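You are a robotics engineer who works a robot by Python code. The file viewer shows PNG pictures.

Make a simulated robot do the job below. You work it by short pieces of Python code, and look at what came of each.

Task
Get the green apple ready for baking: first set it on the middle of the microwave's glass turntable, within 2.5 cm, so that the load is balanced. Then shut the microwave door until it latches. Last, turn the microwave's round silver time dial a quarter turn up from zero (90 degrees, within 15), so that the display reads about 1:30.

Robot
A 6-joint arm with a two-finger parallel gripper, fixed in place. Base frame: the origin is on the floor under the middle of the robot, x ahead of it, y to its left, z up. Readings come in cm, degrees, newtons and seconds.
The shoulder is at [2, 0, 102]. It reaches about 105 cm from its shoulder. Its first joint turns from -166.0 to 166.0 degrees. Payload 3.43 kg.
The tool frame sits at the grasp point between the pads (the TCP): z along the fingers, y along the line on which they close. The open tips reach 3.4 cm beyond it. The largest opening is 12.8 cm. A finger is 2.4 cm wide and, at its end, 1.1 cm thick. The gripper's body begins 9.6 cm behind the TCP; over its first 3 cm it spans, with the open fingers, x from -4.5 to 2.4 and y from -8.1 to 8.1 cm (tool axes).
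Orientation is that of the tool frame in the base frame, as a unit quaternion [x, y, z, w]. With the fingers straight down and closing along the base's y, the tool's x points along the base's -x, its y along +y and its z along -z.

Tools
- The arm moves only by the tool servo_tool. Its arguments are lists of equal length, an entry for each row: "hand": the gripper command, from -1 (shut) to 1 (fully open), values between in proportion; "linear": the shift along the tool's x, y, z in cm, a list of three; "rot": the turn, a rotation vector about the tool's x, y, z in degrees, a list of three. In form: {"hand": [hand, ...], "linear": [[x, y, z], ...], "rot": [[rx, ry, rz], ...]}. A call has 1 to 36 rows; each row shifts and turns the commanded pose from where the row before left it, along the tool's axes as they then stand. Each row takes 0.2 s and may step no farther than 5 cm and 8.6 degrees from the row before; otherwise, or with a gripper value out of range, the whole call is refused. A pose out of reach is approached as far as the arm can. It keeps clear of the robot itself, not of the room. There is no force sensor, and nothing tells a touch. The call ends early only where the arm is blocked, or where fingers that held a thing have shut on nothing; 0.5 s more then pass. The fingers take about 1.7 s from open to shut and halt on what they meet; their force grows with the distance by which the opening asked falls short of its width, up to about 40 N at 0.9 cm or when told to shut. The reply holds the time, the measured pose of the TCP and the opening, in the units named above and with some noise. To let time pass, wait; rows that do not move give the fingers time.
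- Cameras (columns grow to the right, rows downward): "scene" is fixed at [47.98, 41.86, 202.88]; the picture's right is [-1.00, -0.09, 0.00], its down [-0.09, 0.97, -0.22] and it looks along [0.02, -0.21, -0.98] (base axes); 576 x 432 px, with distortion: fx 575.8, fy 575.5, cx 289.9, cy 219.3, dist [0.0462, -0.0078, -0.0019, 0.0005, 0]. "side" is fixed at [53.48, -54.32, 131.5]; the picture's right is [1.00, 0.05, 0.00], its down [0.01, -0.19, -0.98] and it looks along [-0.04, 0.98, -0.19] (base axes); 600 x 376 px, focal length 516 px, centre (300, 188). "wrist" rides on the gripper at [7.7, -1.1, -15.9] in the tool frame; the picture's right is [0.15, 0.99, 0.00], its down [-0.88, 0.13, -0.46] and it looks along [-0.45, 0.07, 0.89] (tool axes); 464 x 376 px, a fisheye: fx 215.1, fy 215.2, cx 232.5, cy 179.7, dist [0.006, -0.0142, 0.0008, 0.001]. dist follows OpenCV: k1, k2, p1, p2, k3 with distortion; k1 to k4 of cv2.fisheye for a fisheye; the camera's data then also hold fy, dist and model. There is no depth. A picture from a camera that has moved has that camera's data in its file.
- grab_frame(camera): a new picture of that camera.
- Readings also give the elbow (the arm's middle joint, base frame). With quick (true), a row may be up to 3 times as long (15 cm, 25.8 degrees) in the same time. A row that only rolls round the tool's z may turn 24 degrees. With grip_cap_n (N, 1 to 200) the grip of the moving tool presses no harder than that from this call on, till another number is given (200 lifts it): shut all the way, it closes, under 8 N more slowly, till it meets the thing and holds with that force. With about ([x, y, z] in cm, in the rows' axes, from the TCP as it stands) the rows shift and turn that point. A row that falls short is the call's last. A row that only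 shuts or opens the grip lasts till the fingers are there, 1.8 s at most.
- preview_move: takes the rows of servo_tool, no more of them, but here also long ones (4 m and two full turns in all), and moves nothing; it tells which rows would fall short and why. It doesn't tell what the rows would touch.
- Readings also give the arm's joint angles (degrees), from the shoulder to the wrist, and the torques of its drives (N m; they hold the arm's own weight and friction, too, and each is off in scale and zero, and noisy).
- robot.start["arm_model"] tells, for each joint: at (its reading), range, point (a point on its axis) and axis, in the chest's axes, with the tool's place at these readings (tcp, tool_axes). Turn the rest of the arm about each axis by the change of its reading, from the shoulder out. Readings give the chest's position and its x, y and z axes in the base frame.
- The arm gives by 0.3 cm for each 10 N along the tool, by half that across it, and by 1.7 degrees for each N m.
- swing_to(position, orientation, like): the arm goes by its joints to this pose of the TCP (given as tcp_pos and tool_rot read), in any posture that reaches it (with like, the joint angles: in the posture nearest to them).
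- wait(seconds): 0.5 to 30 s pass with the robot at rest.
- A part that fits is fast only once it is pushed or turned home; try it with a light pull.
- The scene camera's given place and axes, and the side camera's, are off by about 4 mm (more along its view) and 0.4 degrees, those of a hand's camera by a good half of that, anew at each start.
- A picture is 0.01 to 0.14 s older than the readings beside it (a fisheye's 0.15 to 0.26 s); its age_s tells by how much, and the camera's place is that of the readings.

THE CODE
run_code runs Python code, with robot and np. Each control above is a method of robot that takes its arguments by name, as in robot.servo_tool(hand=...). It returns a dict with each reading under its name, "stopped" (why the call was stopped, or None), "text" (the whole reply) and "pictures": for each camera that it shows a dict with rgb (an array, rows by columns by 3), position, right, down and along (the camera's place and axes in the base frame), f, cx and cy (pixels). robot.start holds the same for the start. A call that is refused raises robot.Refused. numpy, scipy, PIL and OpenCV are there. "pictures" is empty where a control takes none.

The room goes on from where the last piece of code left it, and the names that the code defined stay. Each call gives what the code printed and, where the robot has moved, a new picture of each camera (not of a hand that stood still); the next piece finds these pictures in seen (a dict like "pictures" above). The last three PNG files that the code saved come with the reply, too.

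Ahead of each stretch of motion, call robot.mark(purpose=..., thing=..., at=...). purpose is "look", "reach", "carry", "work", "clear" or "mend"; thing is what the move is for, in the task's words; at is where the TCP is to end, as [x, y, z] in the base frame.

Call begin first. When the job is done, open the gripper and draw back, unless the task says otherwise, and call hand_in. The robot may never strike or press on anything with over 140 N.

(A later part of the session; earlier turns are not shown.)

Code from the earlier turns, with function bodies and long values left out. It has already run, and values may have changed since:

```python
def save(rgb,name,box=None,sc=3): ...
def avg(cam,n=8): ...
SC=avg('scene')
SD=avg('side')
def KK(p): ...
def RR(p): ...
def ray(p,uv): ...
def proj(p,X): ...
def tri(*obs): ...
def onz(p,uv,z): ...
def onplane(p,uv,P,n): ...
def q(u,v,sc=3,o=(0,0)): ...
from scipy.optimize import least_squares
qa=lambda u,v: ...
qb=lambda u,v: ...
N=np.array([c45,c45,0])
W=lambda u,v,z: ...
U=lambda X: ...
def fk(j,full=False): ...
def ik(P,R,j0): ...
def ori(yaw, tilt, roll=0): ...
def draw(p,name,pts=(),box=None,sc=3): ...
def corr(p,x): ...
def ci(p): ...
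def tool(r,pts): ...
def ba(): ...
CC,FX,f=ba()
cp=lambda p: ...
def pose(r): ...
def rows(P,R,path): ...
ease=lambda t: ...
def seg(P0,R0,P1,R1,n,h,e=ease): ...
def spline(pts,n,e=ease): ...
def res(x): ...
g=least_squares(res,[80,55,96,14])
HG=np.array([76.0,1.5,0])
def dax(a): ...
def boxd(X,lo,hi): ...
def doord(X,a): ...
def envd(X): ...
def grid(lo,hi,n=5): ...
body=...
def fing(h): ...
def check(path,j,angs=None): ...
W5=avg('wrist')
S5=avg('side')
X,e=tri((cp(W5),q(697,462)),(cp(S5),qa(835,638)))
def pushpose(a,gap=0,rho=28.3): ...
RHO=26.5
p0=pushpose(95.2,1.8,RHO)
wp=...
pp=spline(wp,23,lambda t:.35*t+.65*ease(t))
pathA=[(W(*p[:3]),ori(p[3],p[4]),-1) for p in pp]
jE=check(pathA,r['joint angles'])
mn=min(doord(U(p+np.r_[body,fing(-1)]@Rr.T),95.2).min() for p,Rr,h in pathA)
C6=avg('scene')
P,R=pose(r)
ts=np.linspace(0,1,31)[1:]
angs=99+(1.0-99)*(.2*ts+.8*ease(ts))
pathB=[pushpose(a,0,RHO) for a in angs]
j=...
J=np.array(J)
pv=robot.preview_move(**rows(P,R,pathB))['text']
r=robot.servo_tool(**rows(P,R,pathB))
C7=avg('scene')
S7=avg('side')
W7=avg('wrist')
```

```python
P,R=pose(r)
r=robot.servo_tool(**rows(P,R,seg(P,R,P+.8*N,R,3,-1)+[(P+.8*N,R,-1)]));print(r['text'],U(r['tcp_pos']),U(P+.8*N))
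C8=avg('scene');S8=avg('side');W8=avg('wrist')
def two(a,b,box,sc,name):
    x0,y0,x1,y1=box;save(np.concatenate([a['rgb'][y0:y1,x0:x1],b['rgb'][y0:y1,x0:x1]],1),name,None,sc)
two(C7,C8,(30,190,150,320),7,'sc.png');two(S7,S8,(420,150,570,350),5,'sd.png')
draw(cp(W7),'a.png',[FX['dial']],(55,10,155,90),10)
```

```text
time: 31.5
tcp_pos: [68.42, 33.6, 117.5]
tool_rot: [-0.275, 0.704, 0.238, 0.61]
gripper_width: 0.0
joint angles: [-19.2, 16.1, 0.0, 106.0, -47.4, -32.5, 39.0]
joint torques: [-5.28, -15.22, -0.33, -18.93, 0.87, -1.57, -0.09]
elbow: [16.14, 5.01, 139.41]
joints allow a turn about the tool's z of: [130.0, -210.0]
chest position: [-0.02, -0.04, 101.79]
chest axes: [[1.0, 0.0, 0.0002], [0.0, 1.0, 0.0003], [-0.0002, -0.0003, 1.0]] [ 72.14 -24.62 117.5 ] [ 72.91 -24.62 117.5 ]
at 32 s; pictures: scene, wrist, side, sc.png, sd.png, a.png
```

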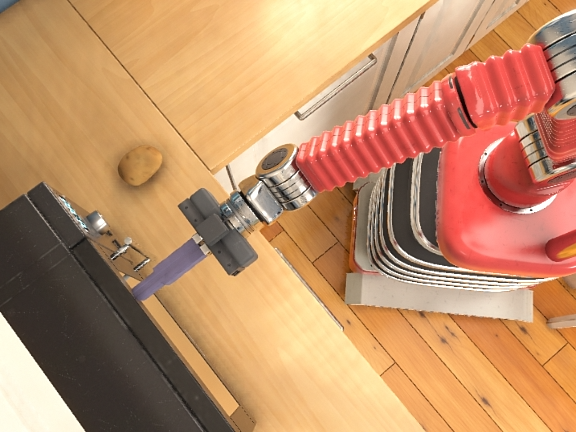

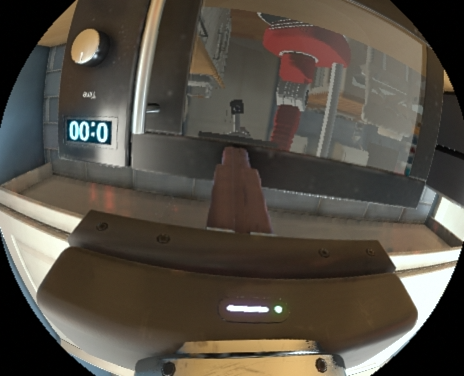

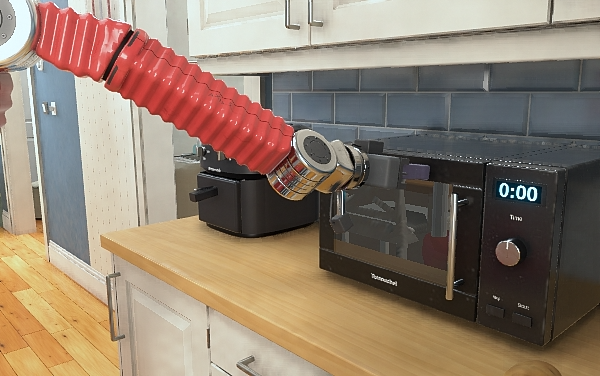

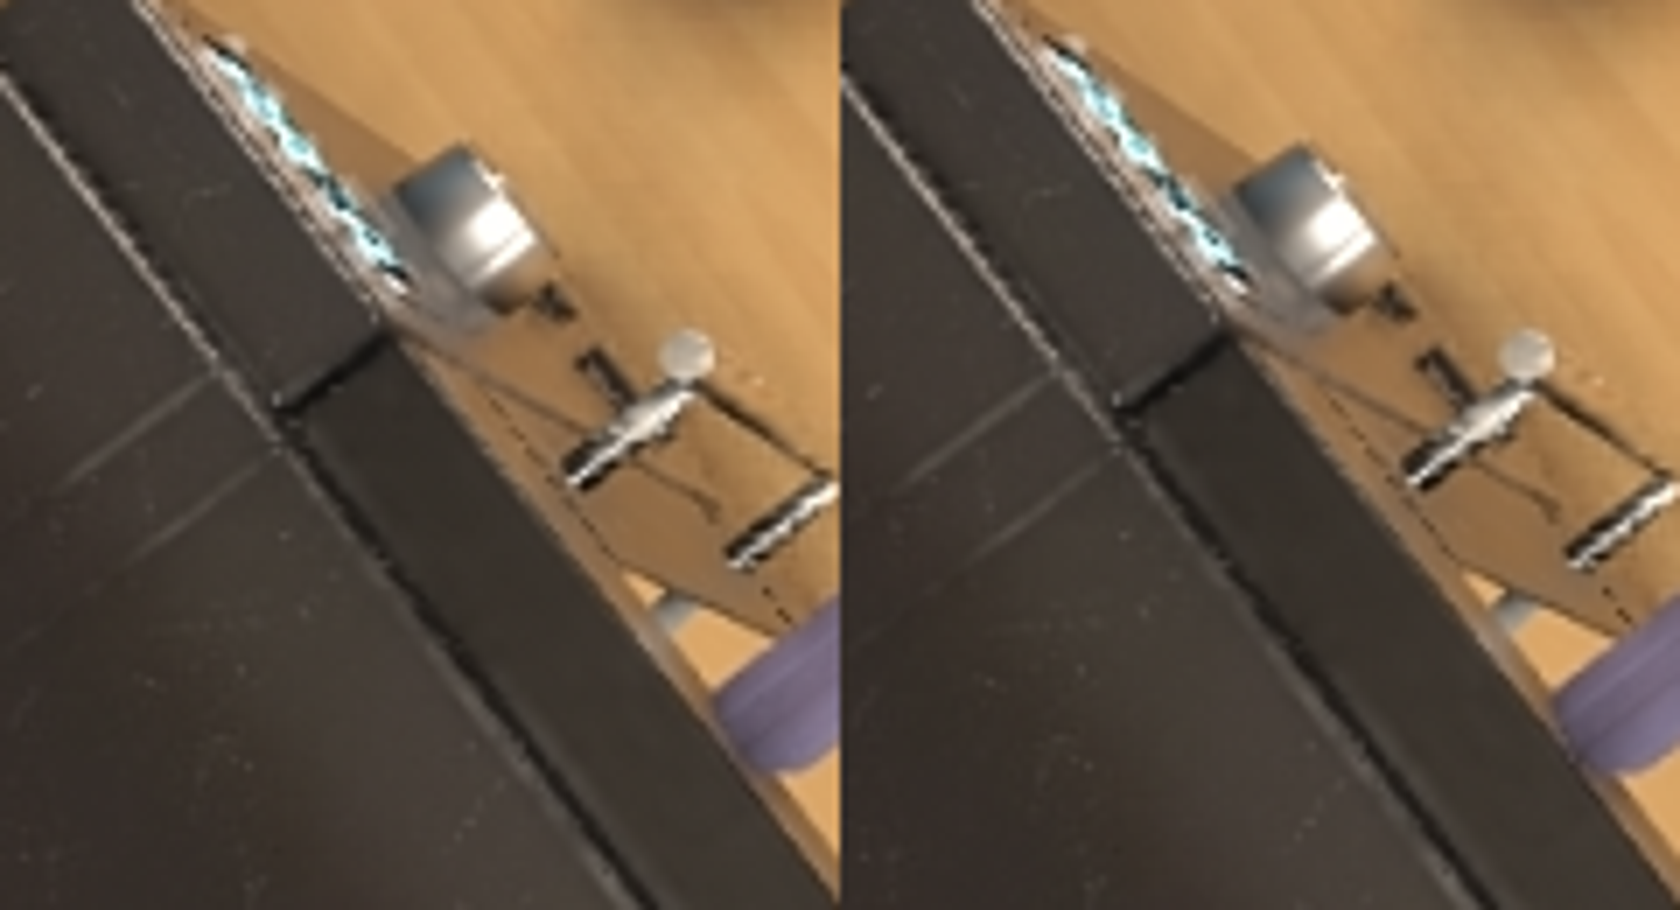

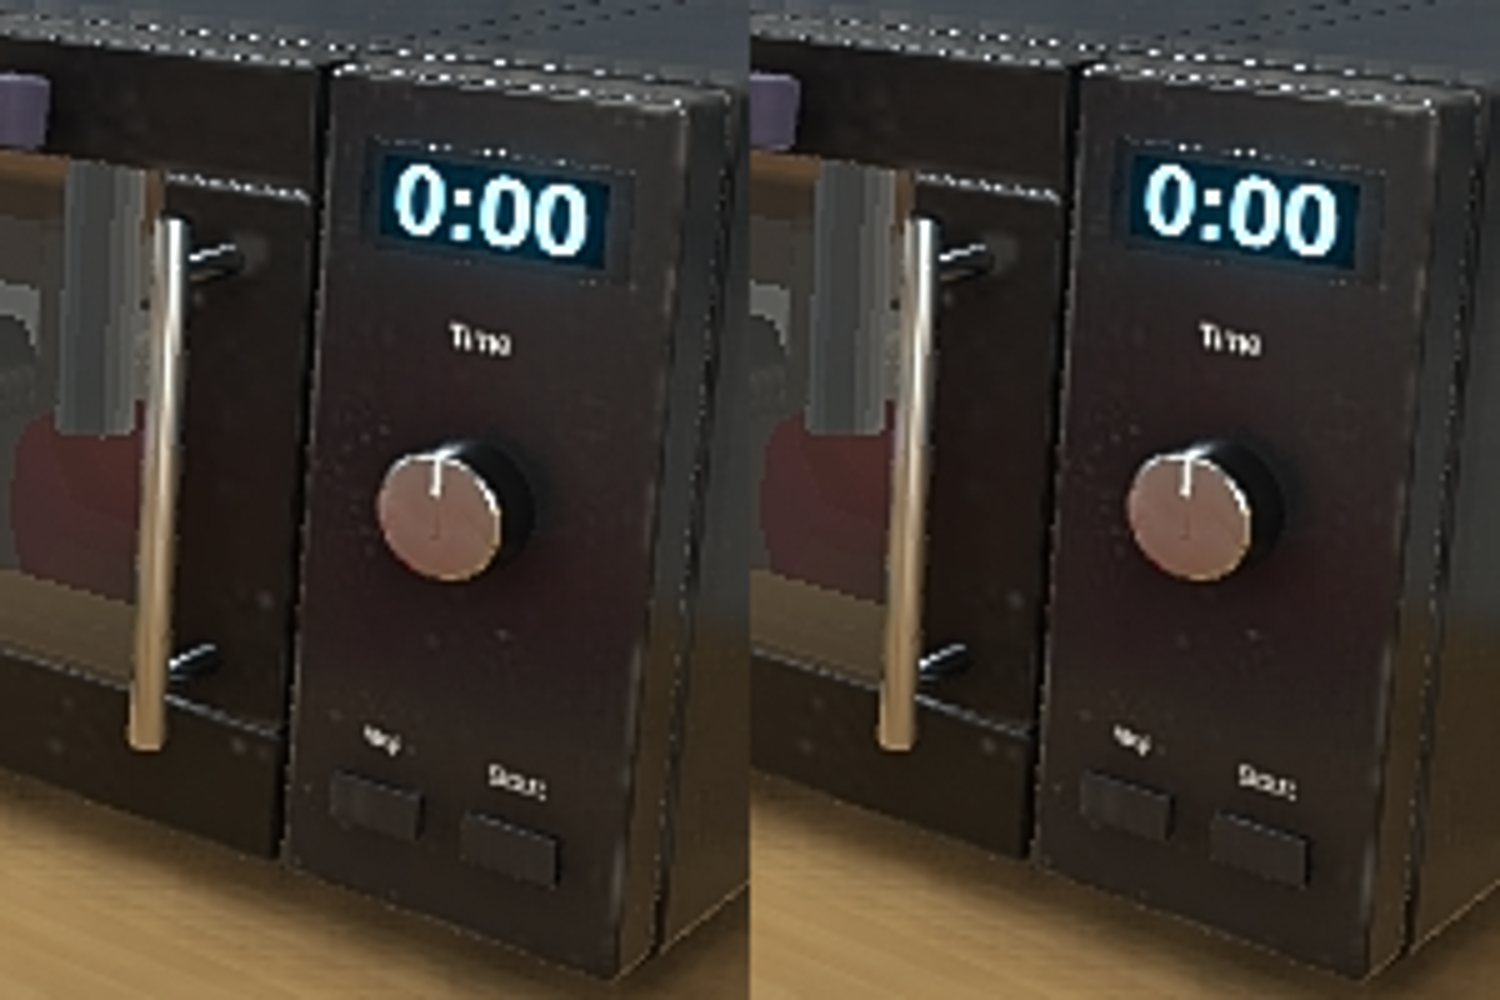

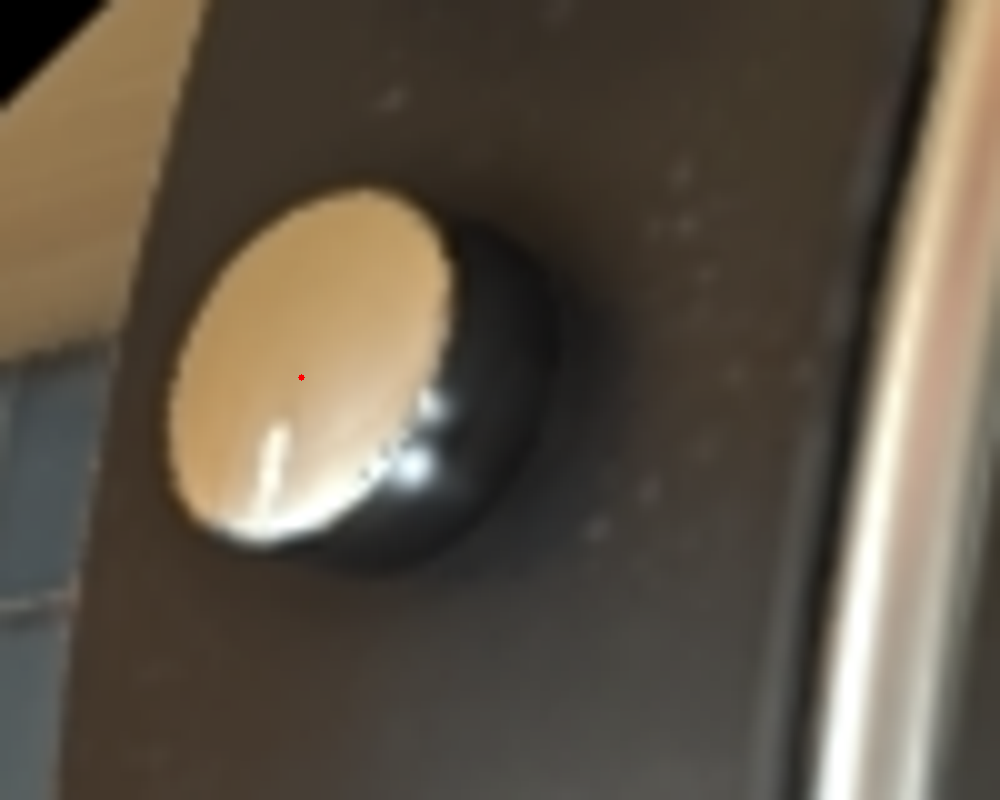

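```python
qd=lambda u,v:q(u,v,10,(55,10))
obs=[(cp(W7),qd(*u)) for u in [(365,187),(425,215),(453,285),(435,385),(385,472),(320,530),(255,547),(195,520),(168,430),(190,335),(240,255),(300,203)]]
obs+=[(cp(SD),qa(*u)) for u in [(1112,730),(1130,680),(1175,662),(1230,682),(1261,750),(1242,800),(1195,817),(1140,795)]]
def res(x):
    o=[np.linalg.norm(U(onplane(p,uv,W(x[0],0,0),N))[1:]-x[1:3])-x[3] for p,uv in obs]
    return o+[(x[0]-73.75)*1.0]
f=least_squares(res,[73.8,-41.3,106.6,2]);print(f.x,f.fun)
DL=f.x[:3]
Pc=P+.8*N
wp=[[*U(Pc),-2,8],[67,-26,116.6,-2,7],[63.8,-32.5,112,-1,4],[64.6,-39.3,107.7,0,1],[68,DL[1],DL[2],0,0]]
pp=spline(wp,15)
path=[(W(*p[:3]),ori(p[3],p[4]),-1 if i<3 else 0.0) for i,p in enumerate(pp)]
check(path,r['joint angles'],[0]*15)
robot.mark(purpose="reach",thing="time dial",at=W(71.9,DL[1],DL[2]).tolist())
r=robot.servo_tool(**rows(Pc,R,path));print(r['text'],U(r['tcp_pos']))
r9=r;C9=avg('scene');S9=avg('side');W9=avg('wrist')
two(C8,C9,(30,170,170,320),6,'sc.png');draw(cp(S9),'sd.png',[],(380,150,600,350),5)
draw(cp(W9),'a.png',[W(*DL)],(150,80,320,240),7)
```

```text
[ 73.89 -41.42 106.63   2.  ] [ 0.08  0.05  0.05 -0.01 -0.05 -0.07 -0.09 -0.07 -0.04 -0.02  0.02  0.09 -0.08  0.04  0.12  0.17  0.02 -0.05 -0.1  -0.07  0.14]
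0 [ 72.56 -24.63 117.5 ] [-19.  17. 105. -48. -33.  39.] door f/b/a -0.1 8.7 19.4 env 2.6 24.2
1 [ 71.53 -24.69 117.46] [-19.  16. 107. -48. -34.  39.] door f/b/a 0.9 9.7 20.3 env 3.6 24.3
2 [ 69.96 -24.94 117.3 ] [-18.  14. 110. -48. -35.  38.] door f/b/a 2.5 11.2 21.7 env 5.2 24.4
3 [ 68.17 -25.45 116.96] [-16.  13. 112. -48. -37.  38.] door f/b/a 2.0 13.0 23.2 env 6.4 24.5
4 [ 66.67 -26.23 116.44] [-14.  12. 114. -49. -39.  37.] door f/b/a 1.8 14.3 24.3 env 7.0 24.3
5 [ 65.32 -27.84 115.29] [-12.  13. 116. -49. -43.  37.] door f/b/a 2.5 15.5 25.2 env 7.6 23.5
6 [ 64.22 -30.2  113.6 ] [ -8.  15. 116. -51. -48.  36.] door f/b/a 3.5 16.3 26.0 env 8.3 22.1
7 [ 63.8  -32.63 111.91] [ -6.  19. 115. -52. -52.  35.] door f/b/a 4.3 16.6 26.3 env 8.7 20.5
8 [ 63.91 -35.05 110.31] [ -3.  23. 113. -53. -56.  34.] door f/b/a 3.7 16.5 26.3 env 8.6 18.7
9 [ 64.18 -37.36 108.84] [ -1.  26. 110. -54. -58.  34.] door f/b/a 3.5 16.4 26.2 env 8.3 17.0
10 [ 64.54 -39.1  107.81] [ -0.  29. 107. -54. -60.  34.] door f/b/a 3.2 16.1 26.0 env 7.4 15.7
11 [ 65.42 -40.21 107.21] [ -0.  32. 105. -54. -60.  34.] door f/b/a 2.8 15.3 25.4 env 6.4 14.5
12 [ 66.75 -40.91 106.86] [ -1.  34. 102. -54. -60.  34.] door f/b/a 2.6 13.9 24.2 env 5.7 13.3
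13 [ 67.68 -41.3  106.68] [ -1.  35. 100. -54. -59.  35.] door f/b/a 2.8 13.0 23.4 env 4.8 12.6
14 [ 68.   -41.42 106.63] [ -1.  35.  99. -54. -59.  35.] door f/b/a 2.9 12.7 23.1 env 4.5 12.3
time: 34.9
tcp_pos: [77.33, 18.75, 106.79]
tool_rot: [-0.273, 0.654, 0.27, 0.652]
gripper_width: 6.33
joint angles: [-0.9, 35.2, 0.0, 99.2, -54.5, -59.1, 35.3]
joint torques: [-1.59, -22.54, -0.48, -11.78, 1.06, -0.93, -0.08]
elbow: [28.19, 0.58, 132.06]
joints allow a turn about the tool's z of: [130.0, -200.0]
chest position: [0.05, -0.02, 101.79]
chest axes: [[1.0, 0.0, -0.0005], [0.0, 1.0, 0.0], [0.0005, 0.0, 1.0]] [ 67.94 -41.42 106.79]
at 35 s; pictures: scene, wrist, side, sc.png, sd.png, a.png
```

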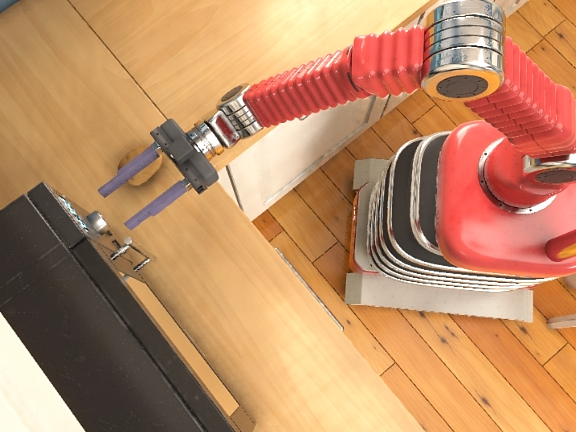

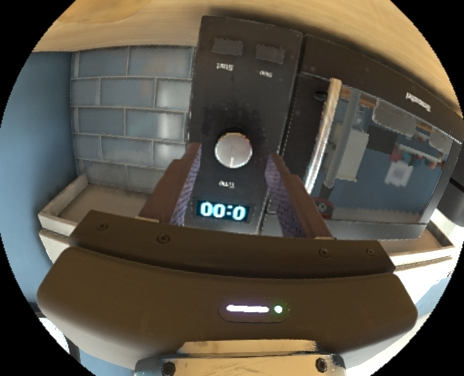

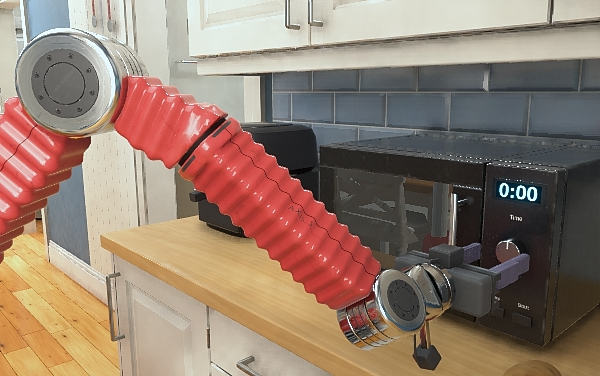

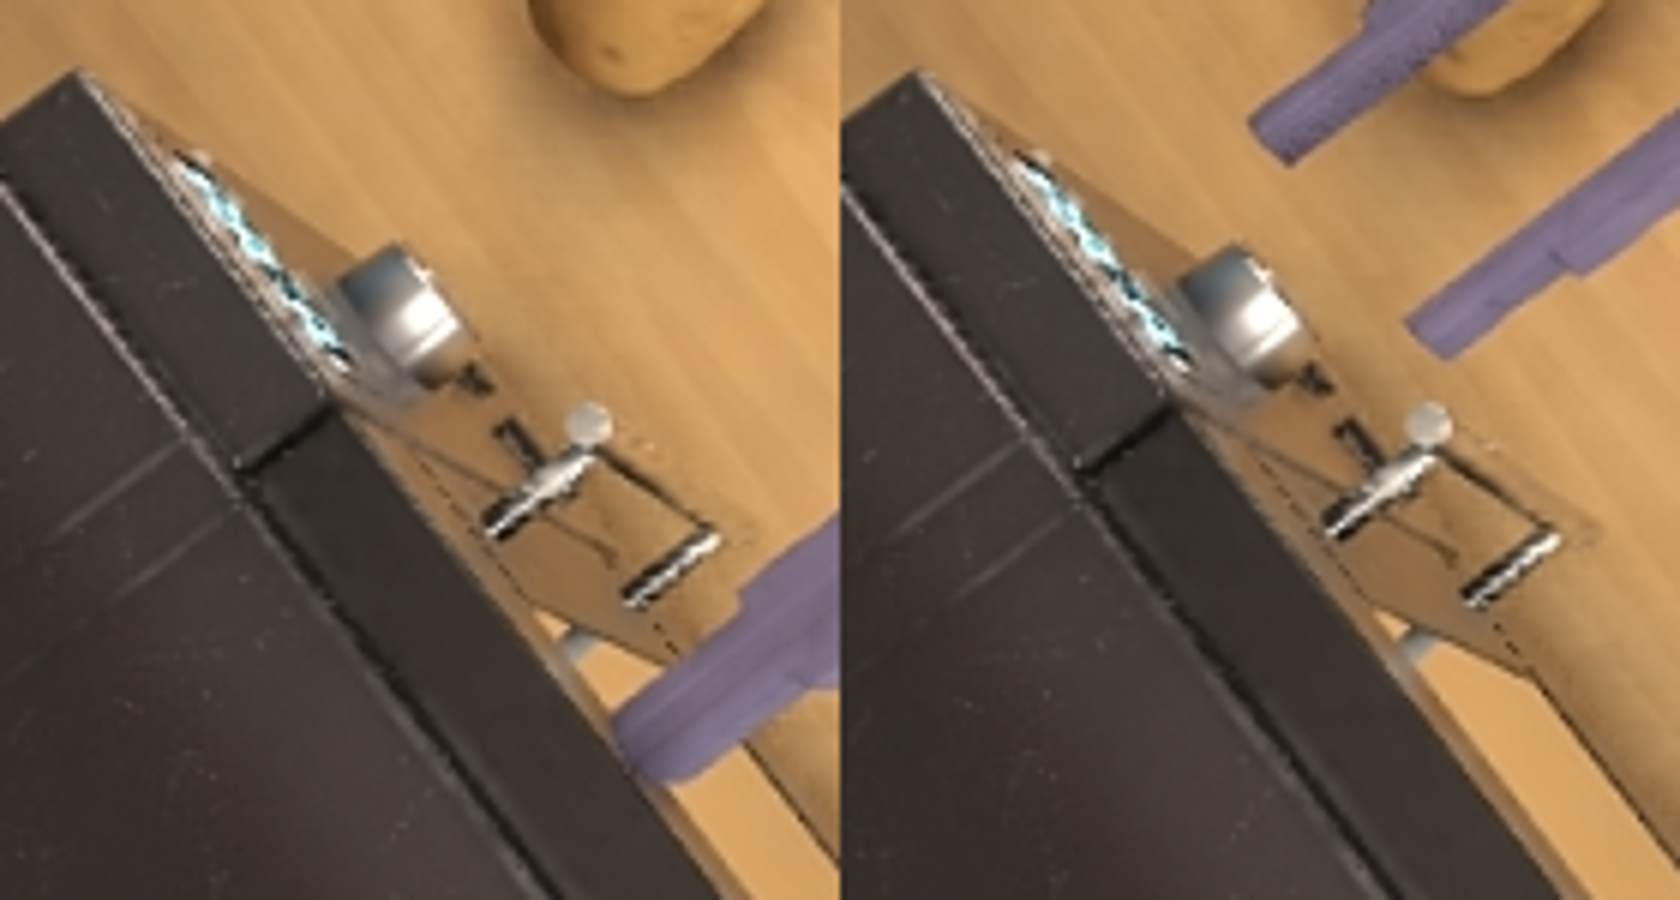

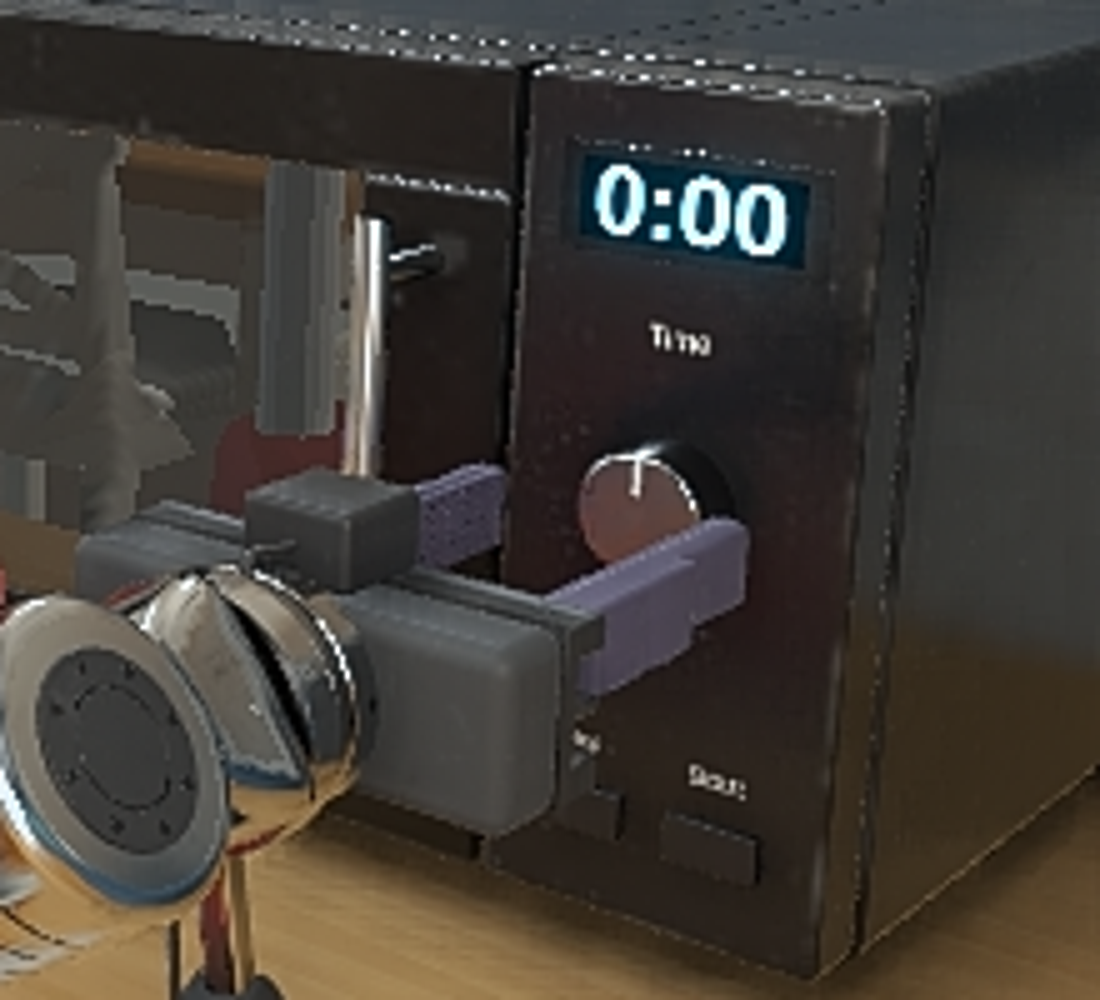

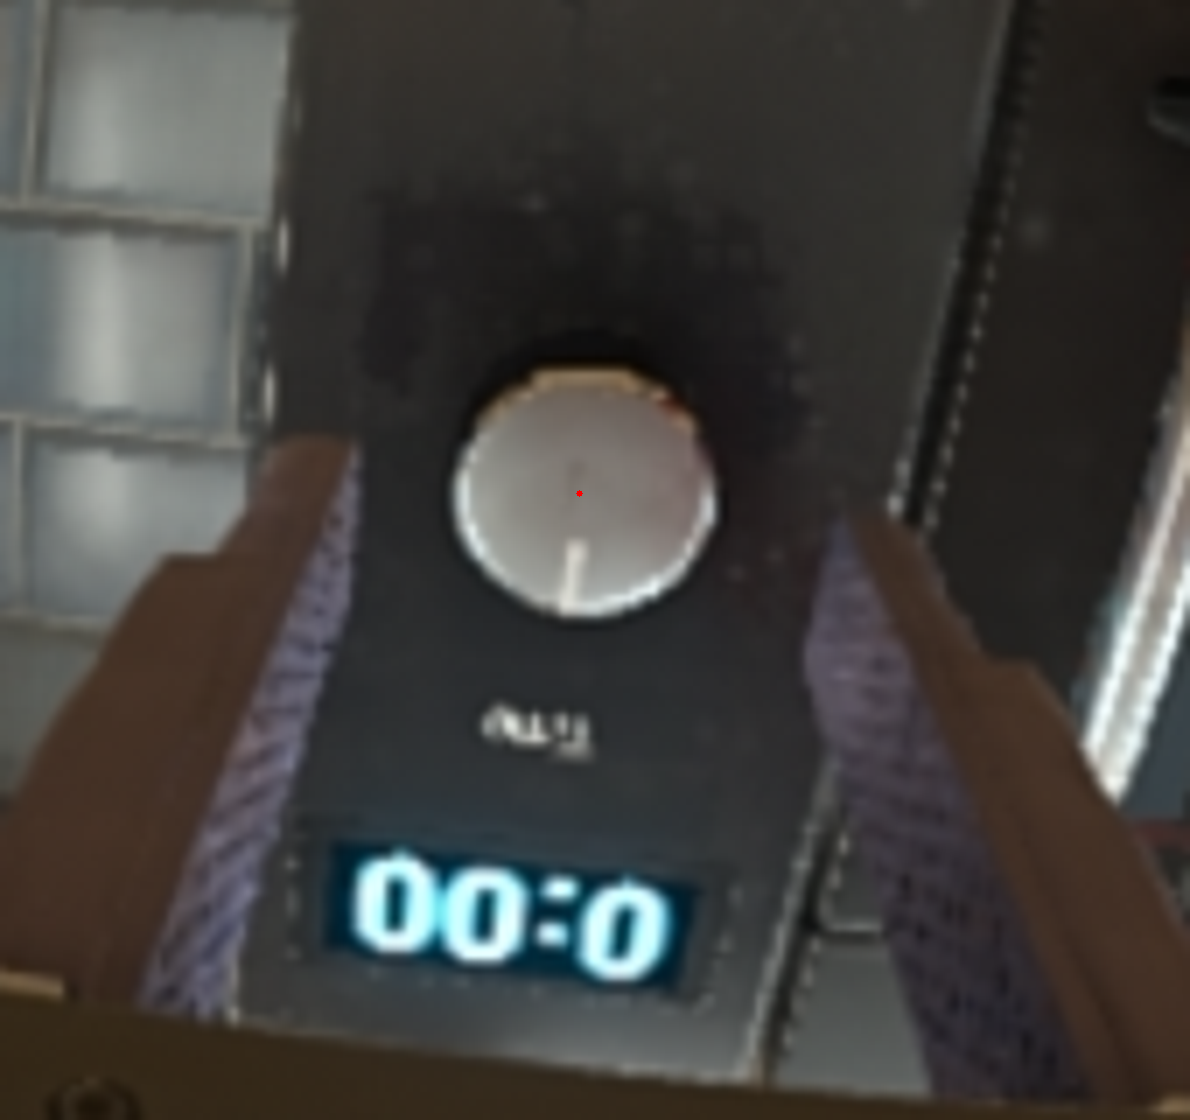

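```python
P,R=pose(r);Rd=ori(0,0);GD=W(71.85,-41.35,106.62)
r=robot.servo_tool(**rows(P,R,seg(P,R,GD,Rd,5,-.1)+[(GD,Rd,-1)]),grip_cap_n=20);print(r['text'],U(r['tcp_pos']))
assert 3.4<r['gripper_width']<4.5
robot.mark(purpose="work",thing="time dial",at=GD.tolist())
st=[3,6,7]
r=robot.servo_tool(hand=[-1]*3,linear=[[0,0,0]]*3,rot=[[0,0,a] for a in st]);print(r['text'],U(r['tcp_pos']))
draw(avg('side'),'sd.png',[],(380,150,600,350),4);draw(avg('wrist'),'a.png',[],(150,80,320,240),5)
```

```text
time: 37.6
tcp_pos: [80.26, 21.61, 106.61]
tool_rot: [-0.269, 0.653, 0.27, 0.655]
gripper_width: 4.15
joint angles: [-3.7, 38.6, 0.0, 93.6, -52.0, -56.3, 35.7]
joint torques: [-1.85, -24.7, -0.44, -12.32, 0.61, -1.32, -0.03]
elbow: [30.04, 1.97, 130.7]
joints allow a turn about the tool's z of: [130.0, -200.0]
chest position: [0.06, -0.02, 101.79]
chest axes: [[1.0, 0.0, -0.0006], [0.0, 1.0, 0.0], [0.0006, 0.0, 1.0]] [ 72.03 -41.47 106.61]
time: 38.6
tcp_pos: [80.25, 21.63, 106.62]
tool_rot: [-0.175, 0.683, 0.357, 0.612]
gripper_width: 4.15
joint angles: [-3.8, 38.6, 0.0, 93.7, -51.9, -56.2, 51.6]
joint torques: [-0.51, -25.26, -0.46, -14.41, 1.59, -1.32, -0.02]
elbow: [29.82, 1.66, 130.5]
joints allow a turn about the tool's z of: [120.0, -220.0]
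chest position: [0.05, -0.02, 101.79]
chest axes: [[1.0, 0.0, -0.0005], [0.0, 1.0, 0.0], [0.0005, 0.0, 1.0]] [ 72.04 -41.45 106.62]
at 39 s; pictures: scene, wrist, side, sd.png, a.png
```

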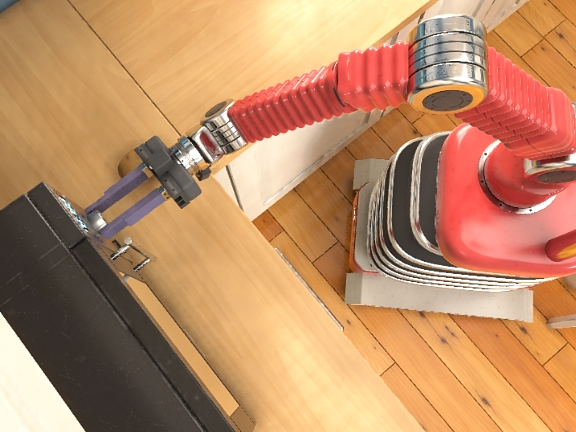

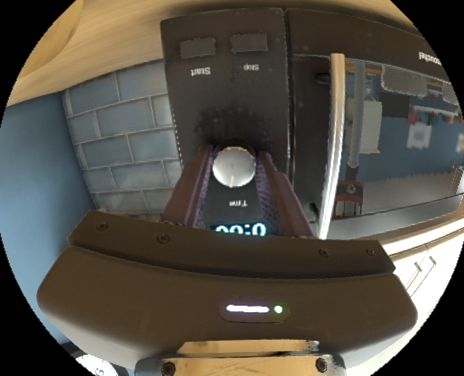

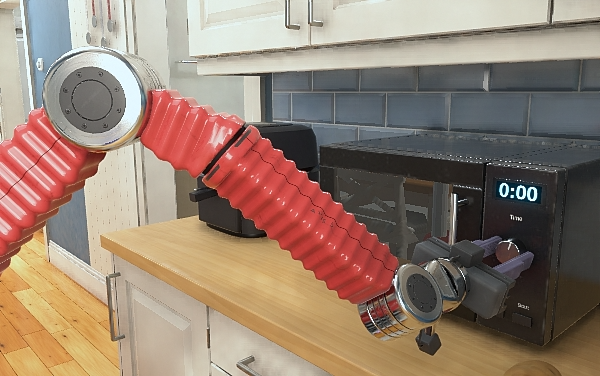

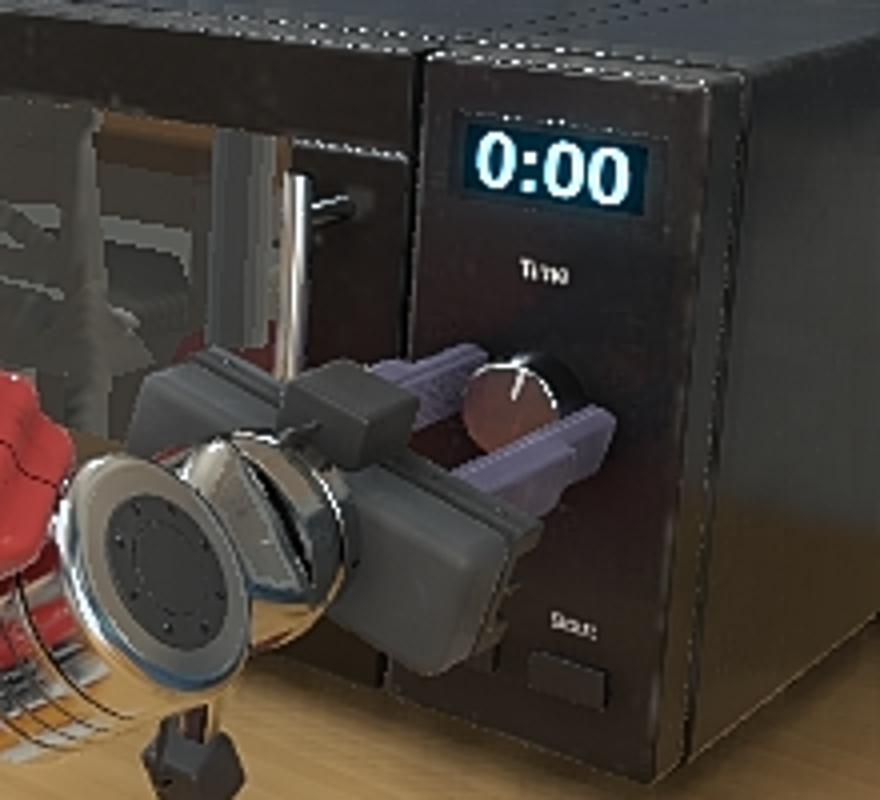

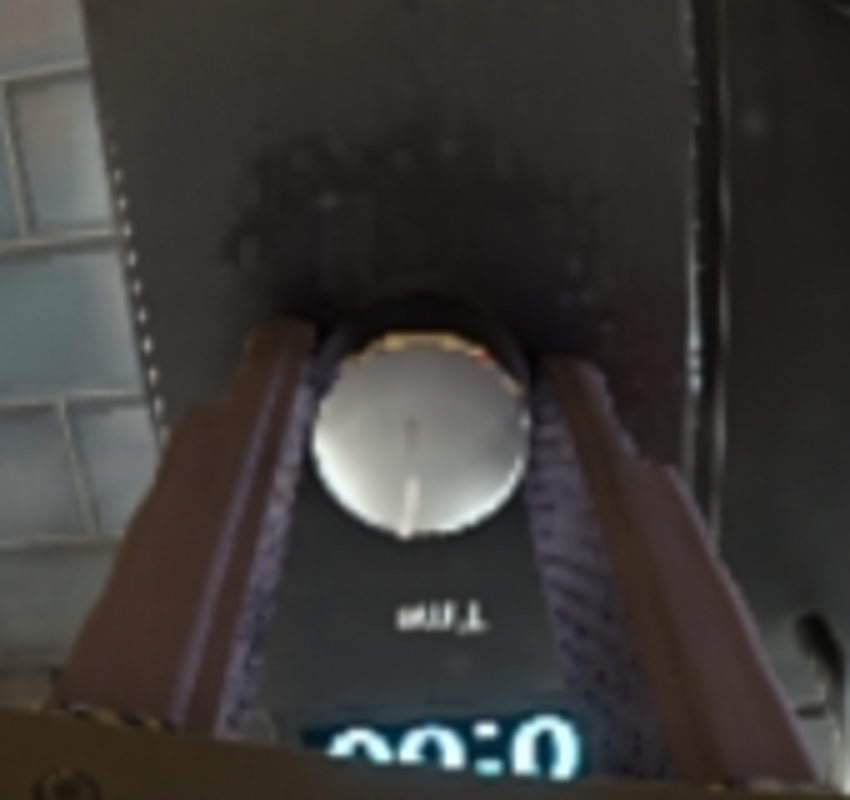

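```python
st=[5,10,10,7]
r=robot.servo_tool(hand=[-1]*4,linear=[[0,0,0]]*4,rot=[[0,0,a] for a in st]);print(r['text'],U(r['tcp_pos']))
draw(avg('side'),'sd.png',[],(380,150,600,350),4);draw(avg('wrist'),'a.png',[],(150,80,320,240),5)
```

```text
time: 39.7
tcp_pos: [80.22, 21.65, 106.65]
tool_rot: [0.021, 0.706, 0.513, 0.488]
gripper_width: 4.15
joint angles: [-3.8, 38.5, 0.0, 93.7, -52.1, -56.0, 83.9]
joint torques: [-0.17, -23.46, -0.65, -13.53, 1.44, -0.81, -0.03]
elbow: [29.82, 1.66, 130.5]
joints allow a turn about the tool's z of: [80.0, -250.0]
chest position: [0.04, -0.02, 101.79]
chest axes: [[1.0, 0.0, -0.0004], [0.0, 1.0, 0.0], [0.0004, 0.0, 1.0]] [ 72.03 -41.42 106.65]
at 40 s; pictures: scene, wrist, side, sd.png, a.png
```

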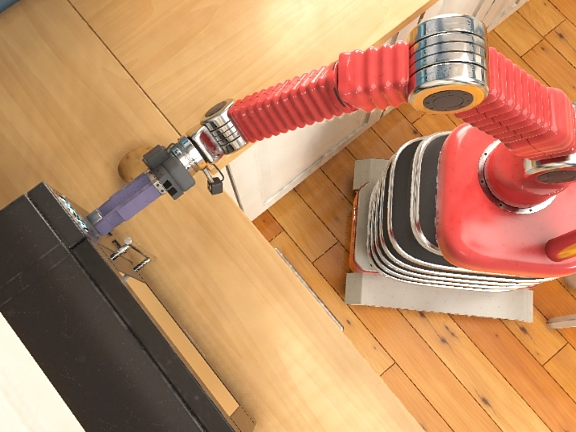

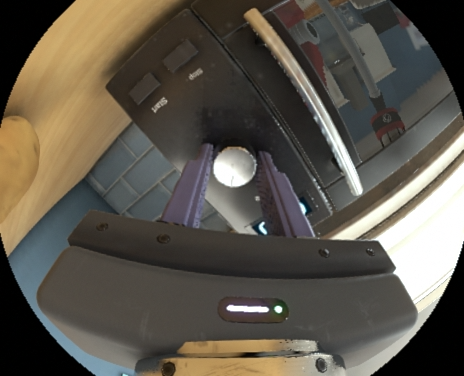

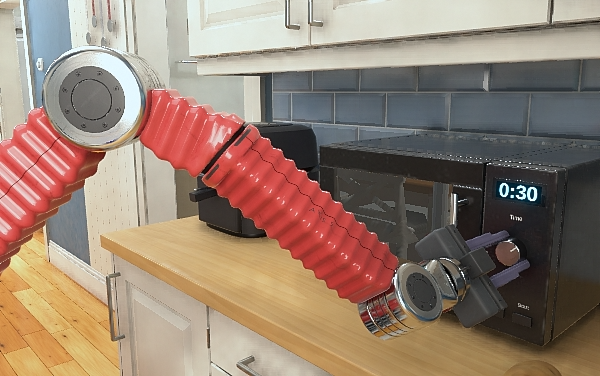

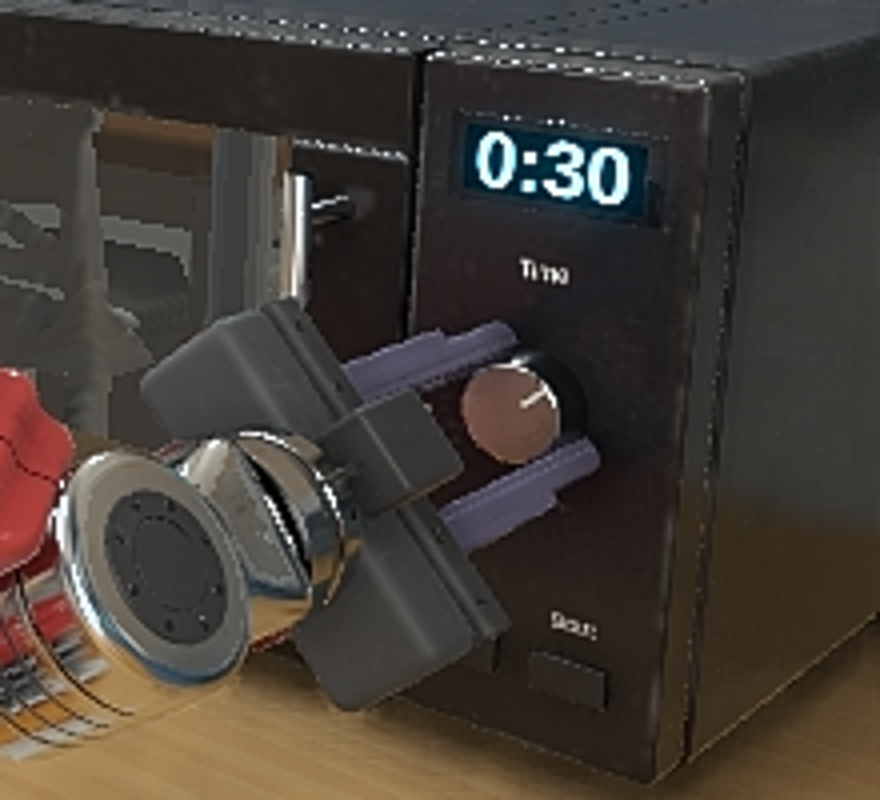

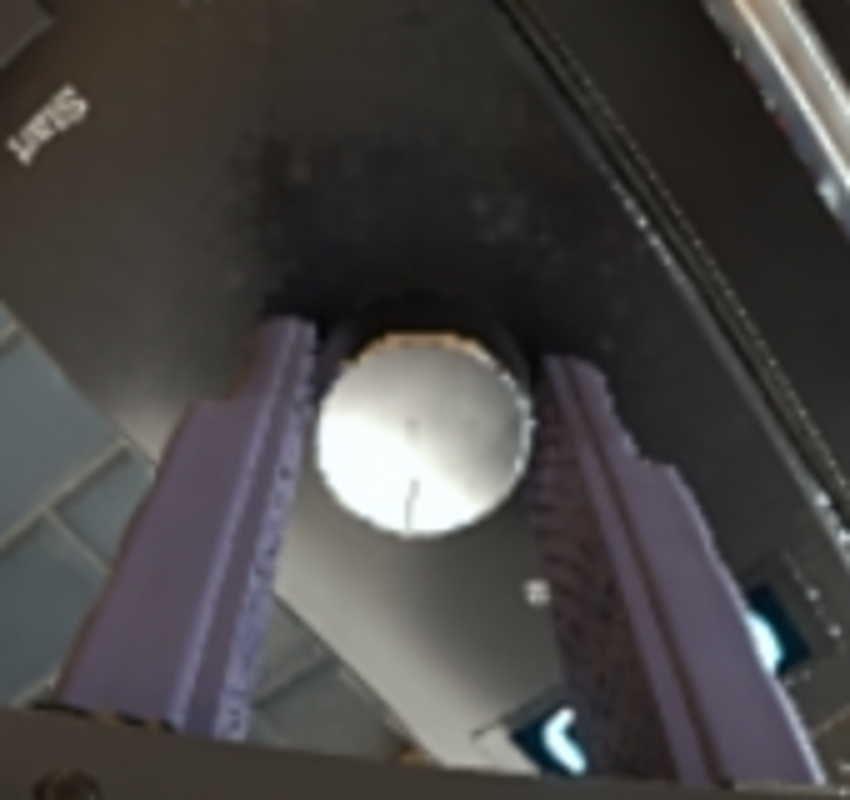

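```python
st=[6,11,12,10,5,1.5]
r=robot.servo_tool(hand=[-1]*6,linear=[[0,0,0]]*6,rot=[[0,0,a] for a in st]);print(r['text'],U(r['tcp_pos']))
draw(avg('side'),'sd.png',[],(380,150,600,350),4);draw(avg('wrist'),'a.png',[],(150,80,320,240),5)
```

```text
time: 41.2
tcp_pos: [80.09, 21.52, 106.71]
tool_rot: [0.294, 0.643, 0.661, 0.251]
gripper_width: 4.15
joint angles: [-3.8, 38.4, 0.0, 93.7, -52.2, -56.0, 129.6]
joint torques: [-1.2, -22.71, -0.1, -12.08, 0.52, -0.87, -0.04]
elbow: [29.7, 1.94, 130.66]
joints allow a turn about the tool's z of: [40.0, -300.0]
chest position: [0.05, -0.02, 101.79]
chest axes: [[1.0, 0.0, -0.0005], [0.0, 1.0, 0.0], [0.0005, 0.0, 1.0]] [ 71.85 -41.42 106.71]
at 41 s; pictures: scene, wrist, side, sd.png, a.png
```

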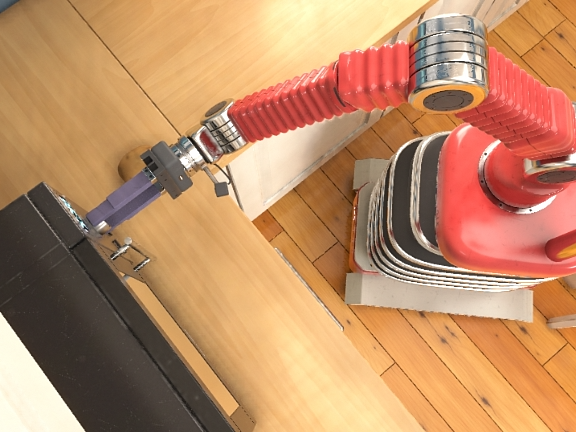

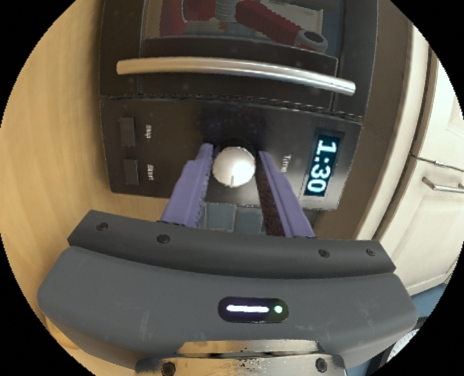

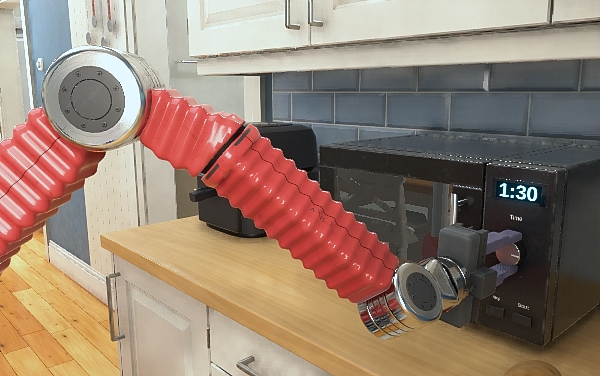

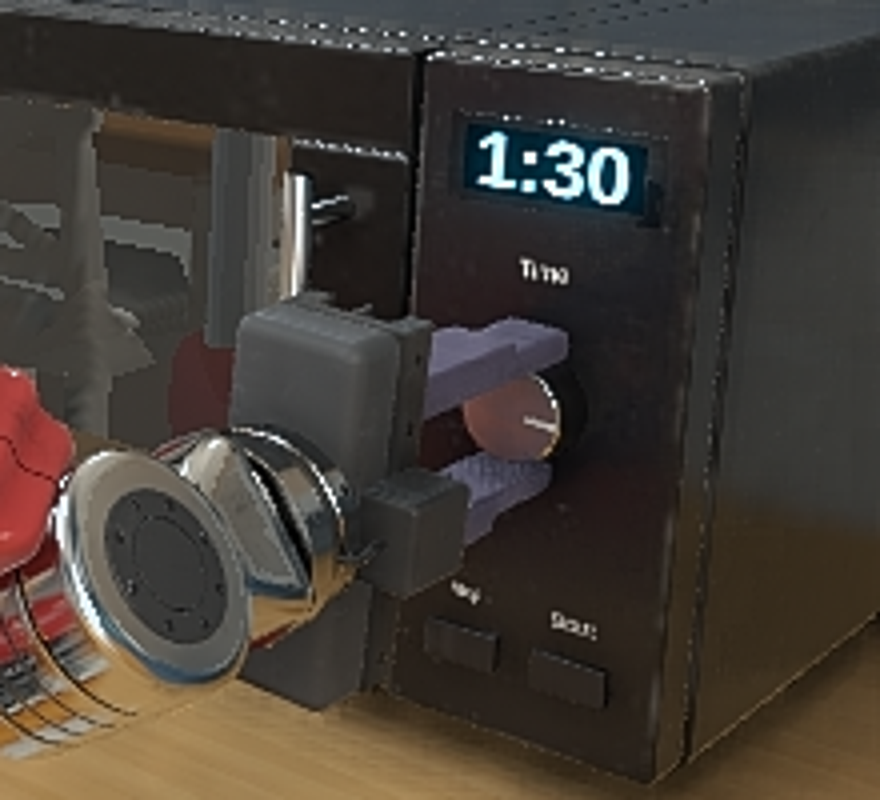

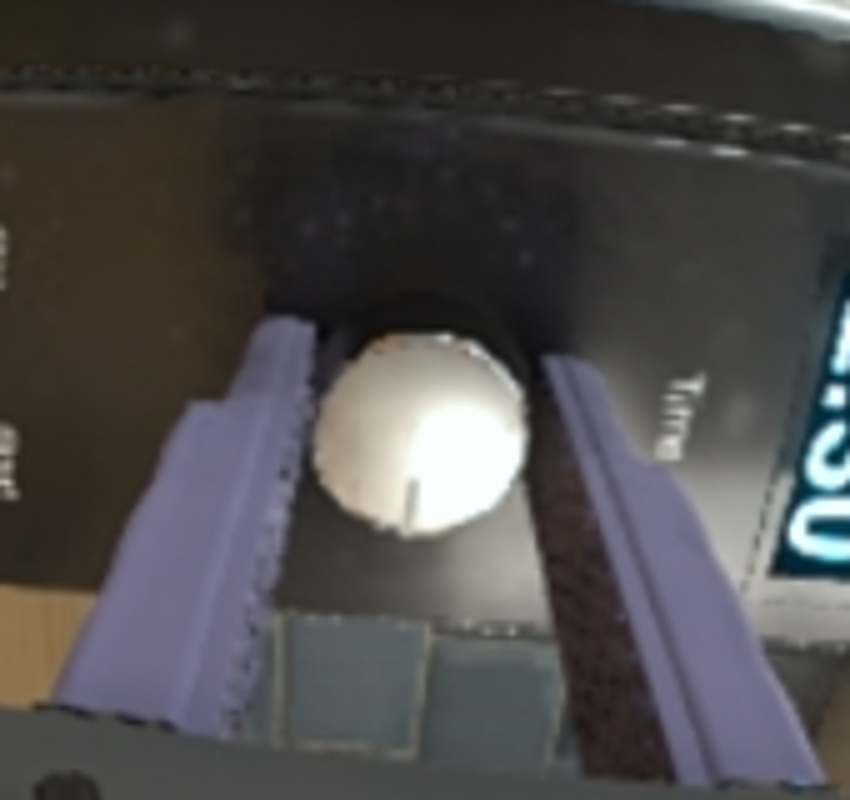

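```python
P,R=pose(r)
pp=spline([U(P),U(P)+[-5,0,.2],U(P)+[-15,0,5]],9)
robot.mark(purpose="clear",thing="time dial",at=W(*pp[-1]).tolist())
r=robot.servo_tool(hand=[0.1],linear=[[0,0,0]],rot=[[0,0,0]]);assert r['gripper_width']>6
r=robot.servo_tool(**rows(P,R,[(W(*p),R,.1 if i<2 else 1) for i,p in enumerate(pp)]));print(r['text'],U(r['tcp_pos']))
SF=avg('side');CF=avg('scene');WF=avg('wrist')
draw(SF,'sd.png',[],(440,160,580,350),7);two(SC,CF,(0,120,220,330),4,'sc.png');two(C8,CF,(30,190,150,320),6,'b.png')
```

```text
time: 44.6
tcp_pos: [69.43, 10.86, 111.57]
tool_rot: [0.29, 0.642, 0.664, 0.251]
gripper_width: 12.79
joint angles: [7.8, 22.6, 0.0, 112.7, -61.3, -65.2, 131.7]
joint torques: [-0.91, -18.03, -0.45, -12.37, 0.9, -0.95, 0.03]
elbow: [20.54, -2.69, 137.32]
joints allow a turn about the tool's z of: [40.0, -300.0]
chest position: [0.04, -0.02, 101.79]
chest axes: [[1.0, 0.0, -0.0004], [0.0, 1.0, 0.0], [0.0004, 0.0, 1.0]] [ 56.77 -41.42 111.57]
at 45 s; pictures: scene, wrist, side, sd.png, sc.png, b.png
```

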